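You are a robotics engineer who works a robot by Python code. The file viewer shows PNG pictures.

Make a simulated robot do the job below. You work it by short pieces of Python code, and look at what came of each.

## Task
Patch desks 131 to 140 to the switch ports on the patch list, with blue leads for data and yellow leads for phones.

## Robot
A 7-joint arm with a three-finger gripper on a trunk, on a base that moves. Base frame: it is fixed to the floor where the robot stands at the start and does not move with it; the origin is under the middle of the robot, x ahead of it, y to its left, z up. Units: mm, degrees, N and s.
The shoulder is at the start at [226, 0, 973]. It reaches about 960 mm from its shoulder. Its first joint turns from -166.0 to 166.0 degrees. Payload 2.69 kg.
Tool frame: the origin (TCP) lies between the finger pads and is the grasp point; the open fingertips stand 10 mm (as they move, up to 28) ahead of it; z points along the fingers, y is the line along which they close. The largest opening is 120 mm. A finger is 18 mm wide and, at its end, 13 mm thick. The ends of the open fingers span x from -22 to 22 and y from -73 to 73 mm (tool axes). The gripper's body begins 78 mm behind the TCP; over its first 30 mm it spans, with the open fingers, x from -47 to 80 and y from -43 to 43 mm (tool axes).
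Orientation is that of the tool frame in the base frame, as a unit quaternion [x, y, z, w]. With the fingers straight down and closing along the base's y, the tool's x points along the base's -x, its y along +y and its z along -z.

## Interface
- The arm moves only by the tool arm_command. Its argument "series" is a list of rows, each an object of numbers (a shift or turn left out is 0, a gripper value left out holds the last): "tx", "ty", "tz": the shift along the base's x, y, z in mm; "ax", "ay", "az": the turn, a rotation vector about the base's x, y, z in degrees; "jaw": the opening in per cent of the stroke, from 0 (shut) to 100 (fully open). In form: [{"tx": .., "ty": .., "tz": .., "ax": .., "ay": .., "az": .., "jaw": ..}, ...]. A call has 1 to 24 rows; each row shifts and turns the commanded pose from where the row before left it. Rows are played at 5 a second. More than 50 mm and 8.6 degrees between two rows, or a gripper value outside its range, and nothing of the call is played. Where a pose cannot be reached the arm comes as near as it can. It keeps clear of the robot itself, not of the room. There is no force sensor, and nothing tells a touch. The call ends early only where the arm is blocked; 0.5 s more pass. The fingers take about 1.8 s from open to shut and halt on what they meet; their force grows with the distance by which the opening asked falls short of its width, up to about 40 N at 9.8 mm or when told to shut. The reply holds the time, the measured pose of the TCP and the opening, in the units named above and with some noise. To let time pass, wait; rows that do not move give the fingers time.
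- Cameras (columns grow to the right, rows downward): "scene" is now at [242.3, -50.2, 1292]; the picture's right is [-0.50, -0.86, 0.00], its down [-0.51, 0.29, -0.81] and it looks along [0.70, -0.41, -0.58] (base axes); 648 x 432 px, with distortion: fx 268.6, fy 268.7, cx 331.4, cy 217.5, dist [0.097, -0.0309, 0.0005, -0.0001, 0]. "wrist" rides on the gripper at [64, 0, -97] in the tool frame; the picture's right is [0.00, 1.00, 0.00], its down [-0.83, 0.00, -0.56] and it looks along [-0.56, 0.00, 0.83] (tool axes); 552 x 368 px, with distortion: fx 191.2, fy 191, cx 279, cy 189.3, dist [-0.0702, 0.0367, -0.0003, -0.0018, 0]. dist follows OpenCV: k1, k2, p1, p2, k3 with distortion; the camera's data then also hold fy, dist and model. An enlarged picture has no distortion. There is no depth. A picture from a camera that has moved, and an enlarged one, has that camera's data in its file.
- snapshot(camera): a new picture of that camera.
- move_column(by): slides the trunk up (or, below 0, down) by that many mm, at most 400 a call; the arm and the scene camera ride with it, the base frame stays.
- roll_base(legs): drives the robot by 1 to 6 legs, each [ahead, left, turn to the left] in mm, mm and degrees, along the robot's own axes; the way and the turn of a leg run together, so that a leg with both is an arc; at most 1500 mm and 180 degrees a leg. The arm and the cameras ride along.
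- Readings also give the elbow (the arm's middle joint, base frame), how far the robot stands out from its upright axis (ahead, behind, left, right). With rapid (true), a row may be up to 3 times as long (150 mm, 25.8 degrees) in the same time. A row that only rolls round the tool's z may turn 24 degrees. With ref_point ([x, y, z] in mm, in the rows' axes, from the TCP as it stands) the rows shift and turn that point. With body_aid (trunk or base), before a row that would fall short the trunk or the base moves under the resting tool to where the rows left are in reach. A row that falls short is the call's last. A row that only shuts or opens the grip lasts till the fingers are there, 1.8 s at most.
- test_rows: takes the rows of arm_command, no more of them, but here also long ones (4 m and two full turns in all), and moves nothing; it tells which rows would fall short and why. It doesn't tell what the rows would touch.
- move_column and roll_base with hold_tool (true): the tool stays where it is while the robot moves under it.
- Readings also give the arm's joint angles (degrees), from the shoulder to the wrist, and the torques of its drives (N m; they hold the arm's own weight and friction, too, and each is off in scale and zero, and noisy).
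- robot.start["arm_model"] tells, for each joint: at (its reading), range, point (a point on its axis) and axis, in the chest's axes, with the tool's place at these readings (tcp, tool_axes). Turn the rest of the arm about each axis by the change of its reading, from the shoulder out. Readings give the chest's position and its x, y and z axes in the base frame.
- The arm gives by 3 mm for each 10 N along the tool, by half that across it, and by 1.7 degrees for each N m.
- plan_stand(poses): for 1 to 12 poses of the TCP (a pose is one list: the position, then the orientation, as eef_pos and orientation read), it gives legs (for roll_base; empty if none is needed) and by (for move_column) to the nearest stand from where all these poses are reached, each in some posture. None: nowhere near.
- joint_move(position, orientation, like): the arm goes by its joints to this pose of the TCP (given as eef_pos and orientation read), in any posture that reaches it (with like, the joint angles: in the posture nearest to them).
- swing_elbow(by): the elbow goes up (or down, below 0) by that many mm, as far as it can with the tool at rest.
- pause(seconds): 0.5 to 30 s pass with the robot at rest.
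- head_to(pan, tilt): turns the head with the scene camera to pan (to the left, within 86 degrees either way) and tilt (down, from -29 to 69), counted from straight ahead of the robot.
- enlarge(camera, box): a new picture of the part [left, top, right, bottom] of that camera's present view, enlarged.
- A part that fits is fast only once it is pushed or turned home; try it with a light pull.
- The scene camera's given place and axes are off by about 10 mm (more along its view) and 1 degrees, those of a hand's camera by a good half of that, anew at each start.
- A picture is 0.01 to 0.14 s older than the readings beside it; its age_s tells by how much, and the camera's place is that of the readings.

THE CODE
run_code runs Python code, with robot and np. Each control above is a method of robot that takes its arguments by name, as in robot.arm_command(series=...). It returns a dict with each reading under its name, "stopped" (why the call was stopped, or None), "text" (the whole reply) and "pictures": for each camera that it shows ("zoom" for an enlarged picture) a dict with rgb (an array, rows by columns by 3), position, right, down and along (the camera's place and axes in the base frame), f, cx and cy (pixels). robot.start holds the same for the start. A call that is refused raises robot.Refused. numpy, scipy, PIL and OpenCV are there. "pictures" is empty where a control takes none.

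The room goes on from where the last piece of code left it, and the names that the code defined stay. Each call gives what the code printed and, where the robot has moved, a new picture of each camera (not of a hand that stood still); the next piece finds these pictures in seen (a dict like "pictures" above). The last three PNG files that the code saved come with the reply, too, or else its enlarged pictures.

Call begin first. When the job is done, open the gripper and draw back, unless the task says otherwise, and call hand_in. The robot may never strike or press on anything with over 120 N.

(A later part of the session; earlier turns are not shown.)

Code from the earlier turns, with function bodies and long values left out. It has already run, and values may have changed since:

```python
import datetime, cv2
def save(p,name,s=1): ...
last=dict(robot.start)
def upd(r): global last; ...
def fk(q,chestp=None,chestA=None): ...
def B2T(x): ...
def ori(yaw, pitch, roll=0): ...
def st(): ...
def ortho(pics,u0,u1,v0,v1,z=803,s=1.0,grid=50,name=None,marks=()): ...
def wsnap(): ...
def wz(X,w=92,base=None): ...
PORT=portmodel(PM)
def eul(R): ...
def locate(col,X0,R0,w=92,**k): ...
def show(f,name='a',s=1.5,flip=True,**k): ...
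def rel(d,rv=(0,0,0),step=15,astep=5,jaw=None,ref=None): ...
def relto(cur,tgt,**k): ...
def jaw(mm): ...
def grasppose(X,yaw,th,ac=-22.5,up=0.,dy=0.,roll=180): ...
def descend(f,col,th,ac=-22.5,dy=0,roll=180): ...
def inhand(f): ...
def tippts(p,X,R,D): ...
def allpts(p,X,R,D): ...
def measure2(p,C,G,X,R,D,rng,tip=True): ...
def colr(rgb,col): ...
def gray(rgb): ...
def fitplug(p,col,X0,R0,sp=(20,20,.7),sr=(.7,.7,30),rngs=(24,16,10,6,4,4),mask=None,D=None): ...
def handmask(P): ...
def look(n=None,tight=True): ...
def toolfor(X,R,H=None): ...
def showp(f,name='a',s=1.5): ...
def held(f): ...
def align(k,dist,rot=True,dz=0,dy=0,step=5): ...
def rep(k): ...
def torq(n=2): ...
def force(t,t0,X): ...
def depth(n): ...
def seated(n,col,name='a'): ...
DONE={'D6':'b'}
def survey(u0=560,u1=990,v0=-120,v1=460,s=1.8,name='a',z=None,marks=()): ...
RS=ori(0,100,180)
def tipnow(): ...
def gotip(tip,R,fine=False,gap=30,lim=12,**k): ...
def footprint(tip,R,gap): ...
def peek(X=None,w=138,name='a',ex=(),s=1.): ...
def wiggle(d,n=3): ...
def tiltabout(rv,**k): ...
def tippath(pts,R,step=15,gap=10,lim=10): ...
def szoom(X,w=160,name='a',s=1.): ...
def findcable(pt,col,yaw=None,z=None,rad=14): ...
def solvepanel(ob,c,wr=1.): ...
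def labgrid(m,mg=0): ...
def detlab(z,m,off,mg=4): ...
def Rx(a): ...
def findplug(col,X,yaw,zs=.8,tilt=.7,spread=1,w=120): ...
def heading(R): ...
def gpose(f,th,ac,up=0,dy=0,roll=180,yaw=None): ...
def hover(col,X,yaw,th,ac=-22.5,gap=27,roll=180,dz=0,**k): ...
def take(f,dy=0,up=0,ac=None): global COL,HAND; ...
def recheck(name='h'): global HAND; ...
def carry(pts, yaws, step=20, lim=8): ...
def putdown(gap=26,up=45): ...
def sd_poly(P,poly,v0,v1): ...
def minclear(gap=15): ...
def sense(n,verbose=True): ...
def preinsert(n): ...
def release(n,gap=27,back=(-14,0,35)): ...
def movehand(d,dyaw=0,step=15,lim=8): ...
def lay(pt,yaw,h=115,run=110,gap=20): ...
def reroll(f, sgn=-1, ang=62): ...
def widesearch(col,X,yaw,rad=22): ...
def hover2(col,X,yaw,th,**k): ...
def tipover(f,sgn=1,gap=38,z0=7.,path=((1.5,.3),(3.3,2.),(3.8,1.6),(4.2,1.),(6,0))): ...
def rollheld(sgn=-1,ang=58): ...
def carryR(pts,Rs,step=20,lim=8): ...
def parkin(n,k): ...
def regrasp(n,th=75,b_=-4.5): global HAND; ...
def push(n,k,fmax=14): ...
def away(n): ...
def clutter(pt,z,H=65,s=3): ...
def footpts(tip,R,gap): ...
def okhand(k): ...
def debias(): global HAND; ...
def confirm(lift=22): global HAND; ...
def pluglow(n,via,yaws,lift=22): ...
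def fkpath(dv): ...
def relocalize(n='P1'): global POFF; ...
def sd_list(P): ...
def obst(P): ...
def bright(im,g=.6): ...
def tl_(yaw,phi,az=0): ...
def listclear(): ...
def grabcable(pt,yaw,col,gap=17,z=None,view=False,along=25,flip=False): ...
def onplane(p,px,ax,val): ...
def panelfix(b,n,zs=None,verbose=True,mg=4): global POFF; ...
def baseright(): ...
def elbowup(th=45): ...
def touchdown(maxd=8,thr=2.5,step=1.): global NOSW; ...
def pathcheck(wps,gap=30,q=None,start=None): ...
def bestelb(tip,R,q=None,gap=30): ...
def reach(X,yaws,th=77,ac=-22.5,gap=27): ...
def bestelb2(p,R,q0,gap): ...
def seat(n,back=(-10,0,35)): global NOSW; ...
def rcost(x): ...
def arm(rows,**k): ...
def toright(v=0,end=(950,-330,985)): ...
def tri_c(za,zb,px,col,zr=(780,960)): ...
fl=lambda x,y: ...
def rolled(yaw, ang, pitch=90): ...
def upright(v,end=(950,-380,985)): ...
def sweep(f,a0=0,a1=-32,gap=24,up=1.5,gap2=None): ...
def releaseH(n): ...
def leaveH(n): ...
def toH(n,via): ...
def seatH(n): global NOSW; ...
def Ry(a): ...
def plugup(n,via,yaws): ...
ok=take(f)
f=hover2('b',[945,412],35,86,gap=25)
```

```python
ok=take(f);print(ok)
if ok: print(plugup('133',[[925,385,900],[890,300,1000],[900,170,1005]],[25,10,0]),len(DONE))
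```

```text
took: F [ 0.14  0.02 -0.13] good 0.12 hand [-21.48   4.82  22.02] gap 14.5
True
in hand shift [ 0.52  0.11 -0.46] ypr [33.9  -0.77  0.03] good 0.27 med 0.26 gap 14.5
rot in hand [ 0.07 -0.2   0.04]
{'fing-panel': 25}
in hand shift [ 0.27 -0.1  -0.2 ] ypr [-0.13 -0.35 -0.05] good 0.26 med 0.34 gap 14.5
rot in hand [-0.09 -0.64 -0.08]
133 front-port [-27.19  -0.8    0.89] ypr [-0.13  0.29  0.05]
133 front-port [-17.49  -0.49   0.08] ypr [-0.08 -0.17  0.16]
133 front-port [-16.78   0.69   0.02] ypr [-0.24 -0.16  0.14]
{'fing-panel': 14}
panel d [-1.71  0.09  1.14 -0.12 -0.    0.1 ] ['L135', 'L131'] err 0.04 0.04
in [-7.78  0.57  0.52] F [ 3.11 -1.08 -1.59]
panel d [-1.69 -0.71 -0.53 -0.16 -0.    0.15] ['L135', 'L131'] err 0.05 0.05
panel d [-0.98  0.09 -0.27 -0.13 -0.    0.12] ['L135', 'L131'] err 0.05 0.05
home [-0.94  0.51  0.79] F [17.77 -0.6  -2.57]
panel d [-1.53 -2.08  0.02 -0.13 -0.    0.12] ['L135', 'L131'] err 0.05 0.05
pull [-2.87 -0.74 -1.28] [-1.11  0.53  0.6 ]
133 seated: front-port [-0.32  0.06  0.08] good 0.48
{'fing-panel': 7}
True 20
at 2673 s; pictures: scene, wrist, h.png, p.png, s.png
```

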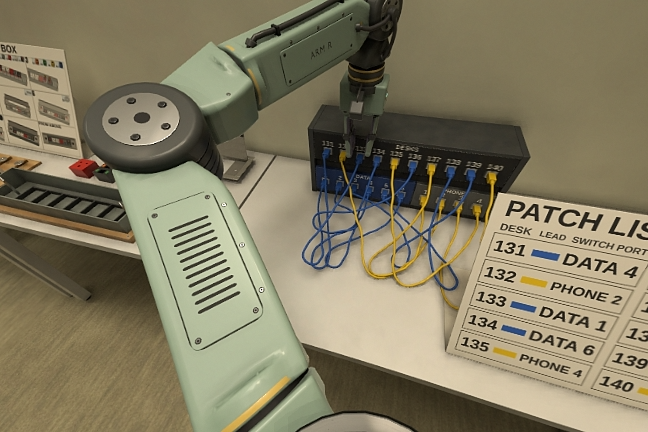

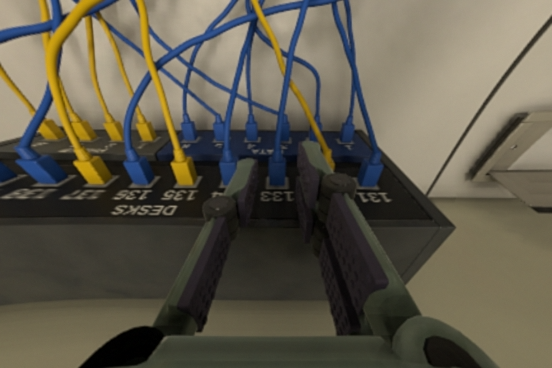

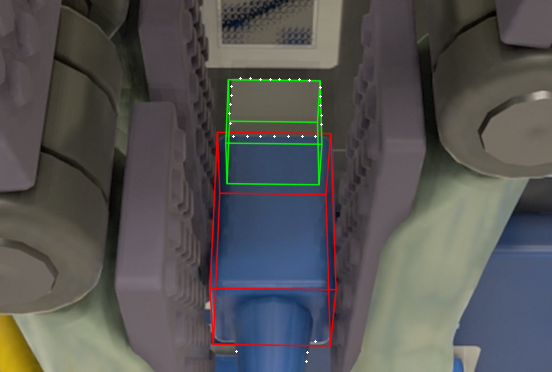

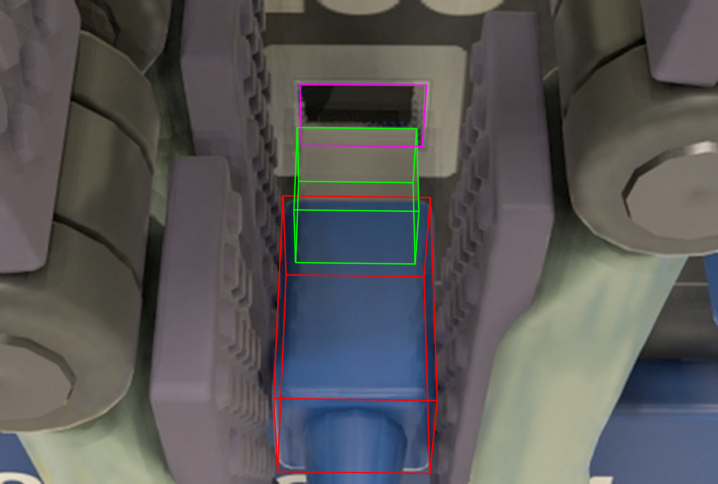

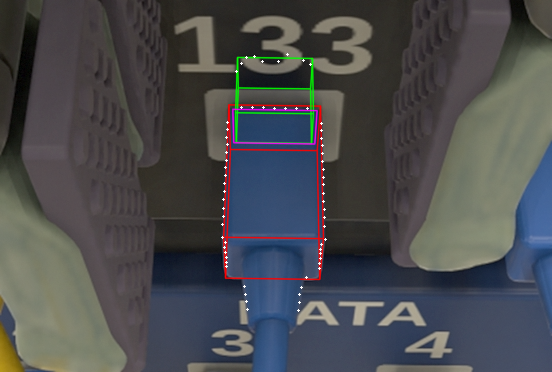

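```python
R9=ori(90,90,180)
tippath([[935,150,1010],[940,290,1020]],[ori(0,86,180),R9],step=30,gap=30,lim=5);jaw(120)
shots={}
def look_at(names_,tip):
    tippath([tip],R9,step=30,gap=120,lim=8);robot.pause(seconds=.7);b=wsnap()
    for m in names_: shots.setdefault(m,[]).append(wz(PORT[m]+[-10,0,6],92,base=b))
    return B2T(b['position'])
print(look_at(['131','132','133','D1','D2','D3'],[945,255,1003]))
print(look_at(['134','135','136','133','D4','D5','D6','D3'],[945,135,1003]))
print(look_at(['137','138','139','140','P1','P2','P3','P4'],[945,-10,1003]))
def tile(m,i=0):
    z=shots[m][i];c=PORT[m];im=ortho([z],c[0]-34,c[0]+8,c[1]-16,c[1]+16,z=c[2]+6,s=7,grid=0).copy();cv2.putText(im,m,(4,285),0,.7,(255,0,0),2);return im
U=[str(i) for i in range(131,141)];Lw=['D1','D2','D3','D4','D5','D6','P1','P2','P3','P4']
for nm,row in(('a',U),('b',Lw)): save(np.vstack([np.hstack([tile(m) for m in row[:5]]),np.hstack([tile(m) for m in row[5:]])]),nm)
```

```text
[ 942.56  187.91 1119.67]
[ 941.89   71.17 1122.81]
[ 941.02  -76.07 1121.  ]
Traceback (most recent call last):
  File "code246", line 14, in <module>
    for nm,row in(('a',U),('b',Lw)): save(np.vstack([np.hstack([tile(m) for m in row[:5]]),np.hstack([tile(m) for m in row[5:]])]),nm)
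                                          ~~~~~~~~~^^^^^^^^^^^^^^^^^^^^^^^^^^^^^^^^^^^^^^^^^^^^^^^^^^^^^^^^^^^^^^^^^^^^^^^^^^^^^^^
ValueError: all the input array dimensions except for the concatenation axis must match exactly, but along dimension 1, the array at index 0 has size 1119 and the array at index 1 has size 1120
at 2685 s; pictures: scene, wrist, a.png
```

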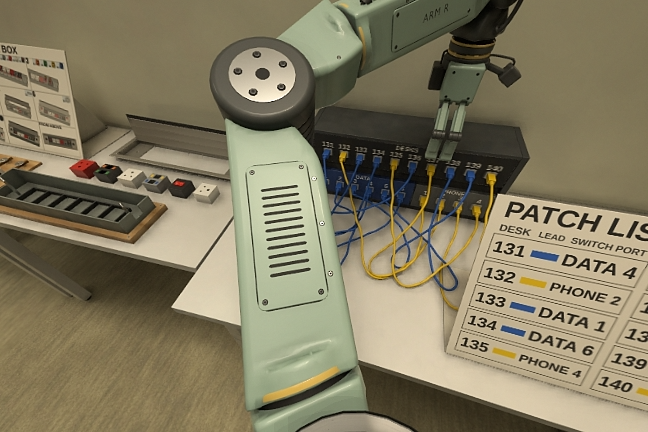

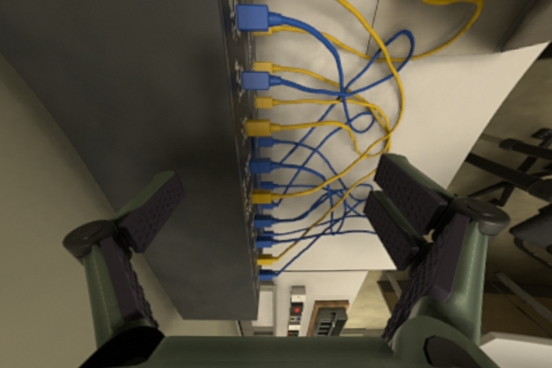

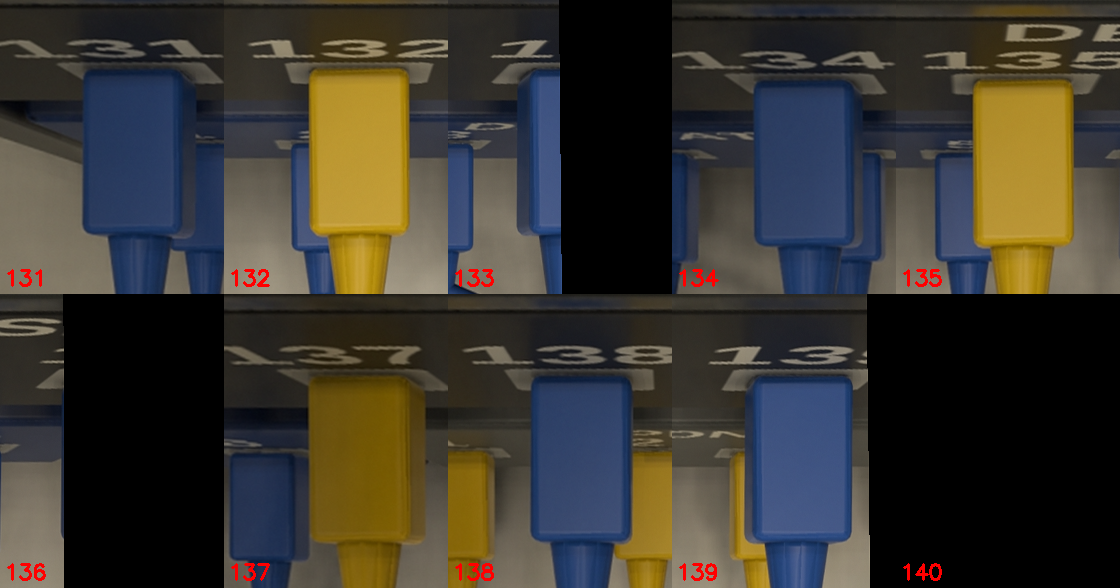

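```python
def tile(m,i=-1):
    z=shots[m][i];c=PORT[m];im=cv2.resize(ortho([z],c[0]-34,c[0]+10,c[1]-17,c[1]+17,z=c[2]+6,s=6.5,grid=0),(221,286));cv2.putText(im,m,(4,278),0,.7,(255,0,0),2);return im
print(look_at(['140','139','P4','P3'],[945,-105,1003]),minclear())
print(look_at(['138','137','P2','P1'],[945,-22,1003]))
print(look_at(['136','135','D6','D5'],[945,70,1003]))
print(look_at(['134','133','D4','D3'],[945,153,1003]))
print(look_at(['132','131','D2','D1'],[945,237,1003]))
for nm,row in(('a',U),('b',Lw)): save(np.vstack([np.hstack([tile(m) for m in row[:5]]),np.hstack([tile(m) for m in row[5:]])]),nm)
```

```text
[ 941.14 -171.37 1122.08] {'fing-panel': 21}
[ 941.7   -89.36 1120.96]
[ 944.24    2.15 1120.3 ]
[ 942.51   88.01 1120.69]
[ 943.68  169.75 1122.69]
at 2694 s; pictures: scene, wrist, a.png, b.png
```

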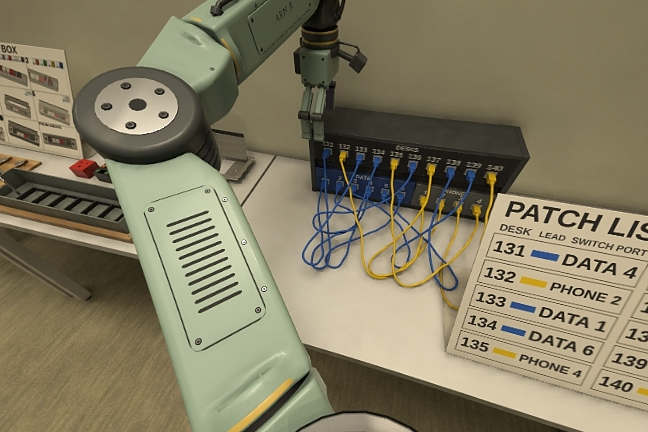

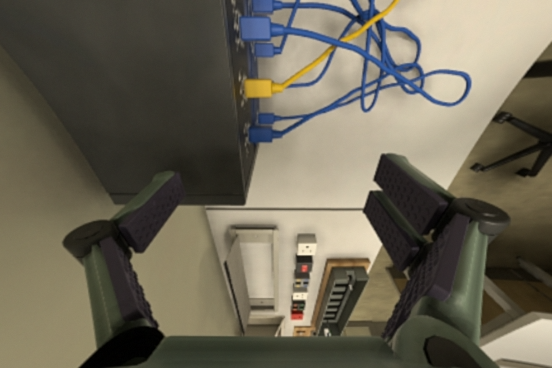

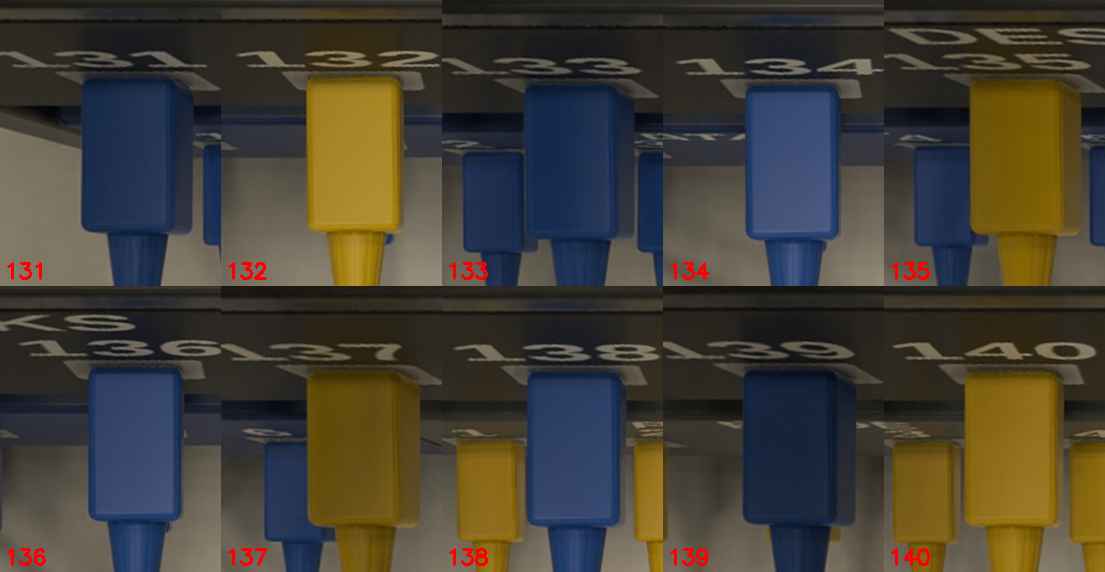

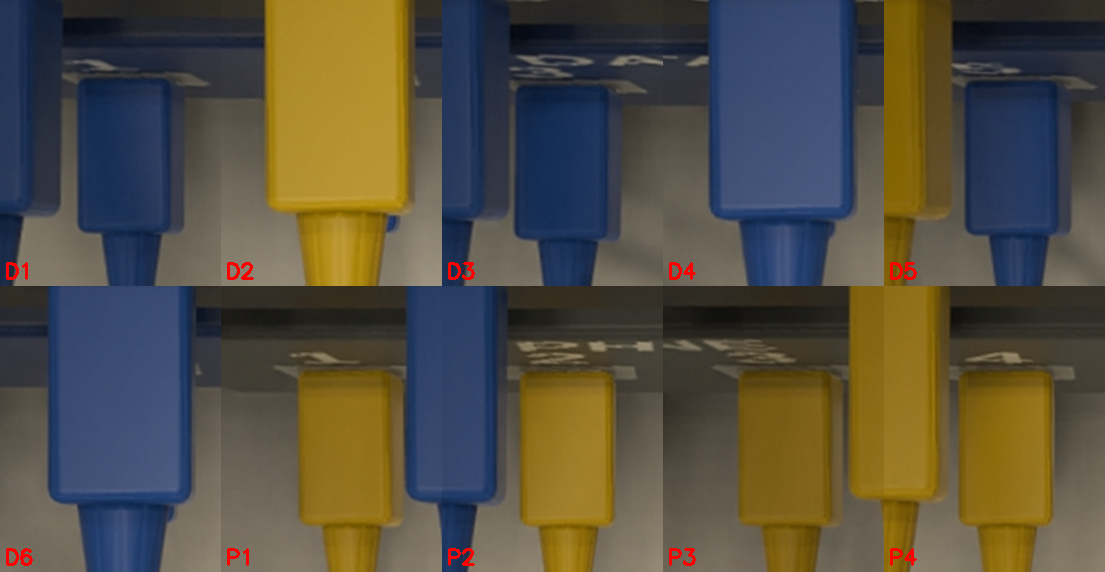

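```python
look_at(['D2'],[945,195,1003]);look_at(['D4'],[945,111,1003]);look_at(['D6'],[945,27,1003])
save(np.hstack([tile(m) for m in('D2','D4','D6')]),'a',1.3)
tippath([[900,150,1040],[720,380,1060]],[ori(50,88,180),ori(0,80,180)],step=35,gap=120);jaw(120);robot.pause(seconds=2);st();print(minclear())
upd(robot.head_to(pan=-8,tilt=42));z=szoom([700,-290,910],w=330,name='b',s=1.4)
upd(robot.head_to(pan=5,tilt=45));z=szoom([880,40,850],w=230,name='c',s=1.8)
```

```text
t 2704.0 pos [ 716.34  376.52 1085.  ] z [ 0.17  0.   -0.99] x [-0.99  0.   -0.17] gap 119.8 q [-100.2, 107.2, 61.8, 98.6, -111.6, -104.0, -7.1] elb [ 350.08  384.75 1158.8 ]
{}
at 2708 s; pictures: scene, wrist, a.png, b.png, c.png
```

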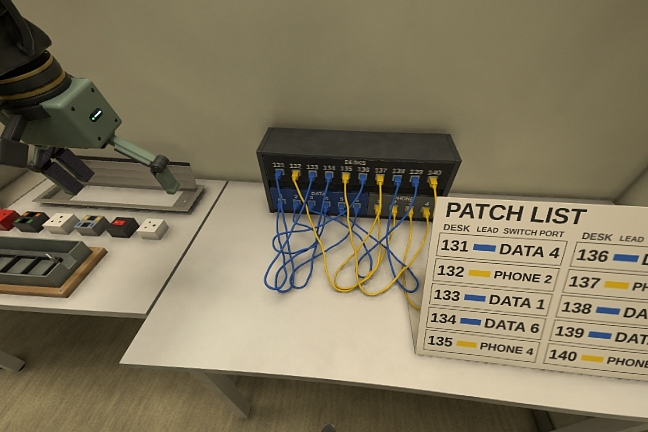

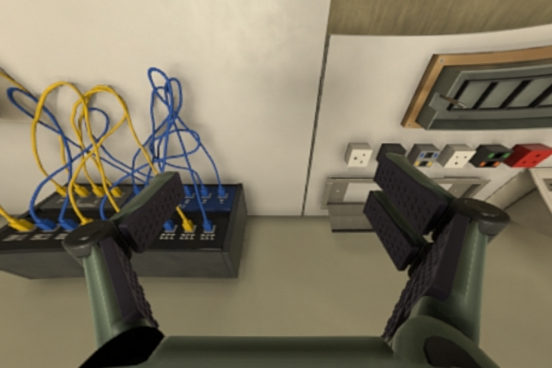

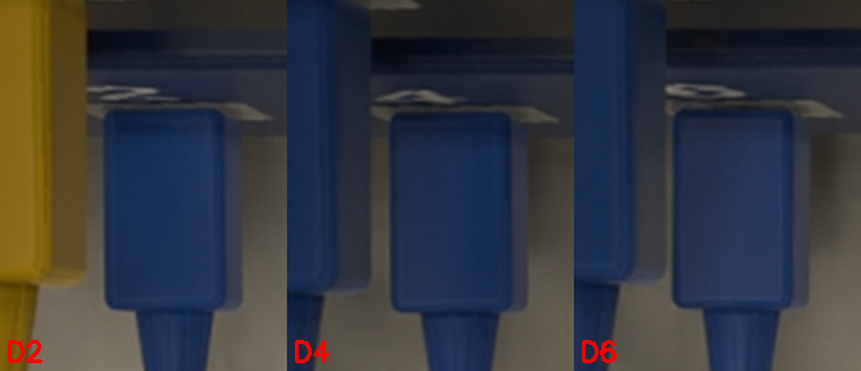

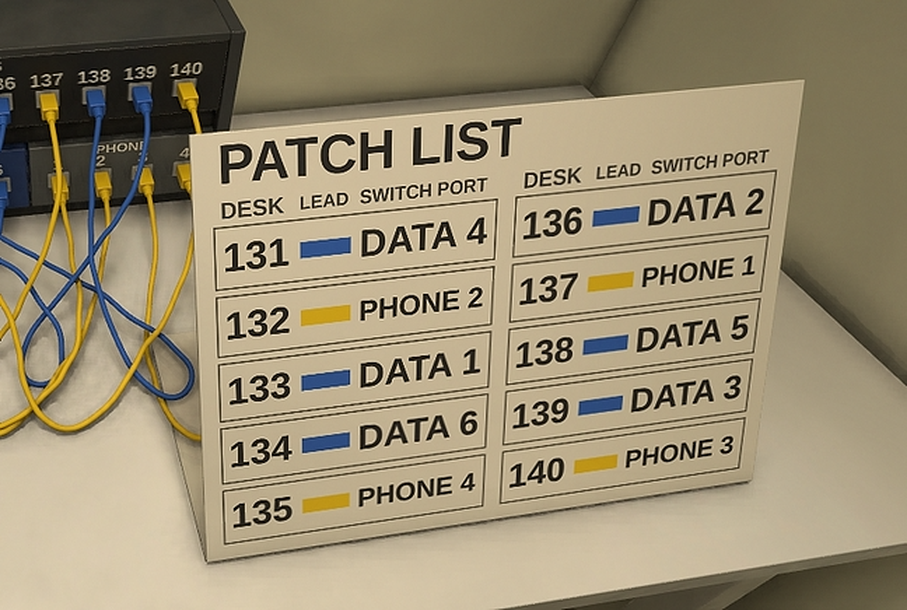

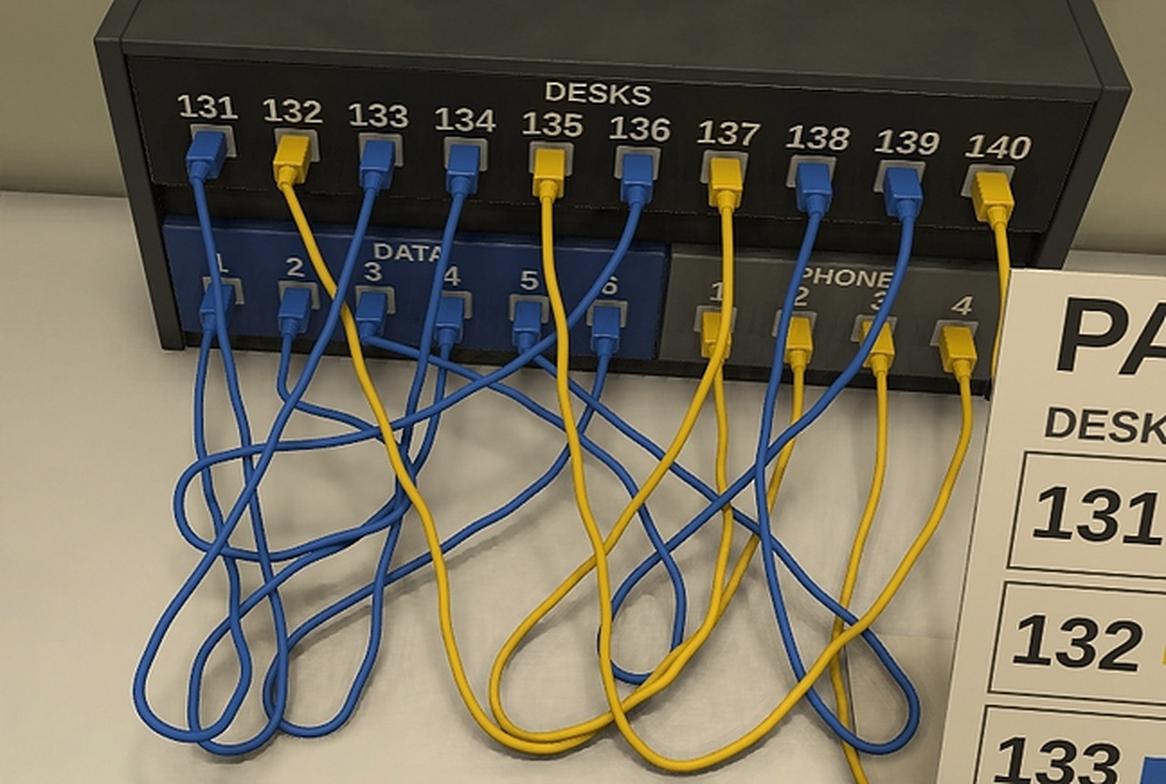

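Request:
hand_in()

```text
Handed in.
```

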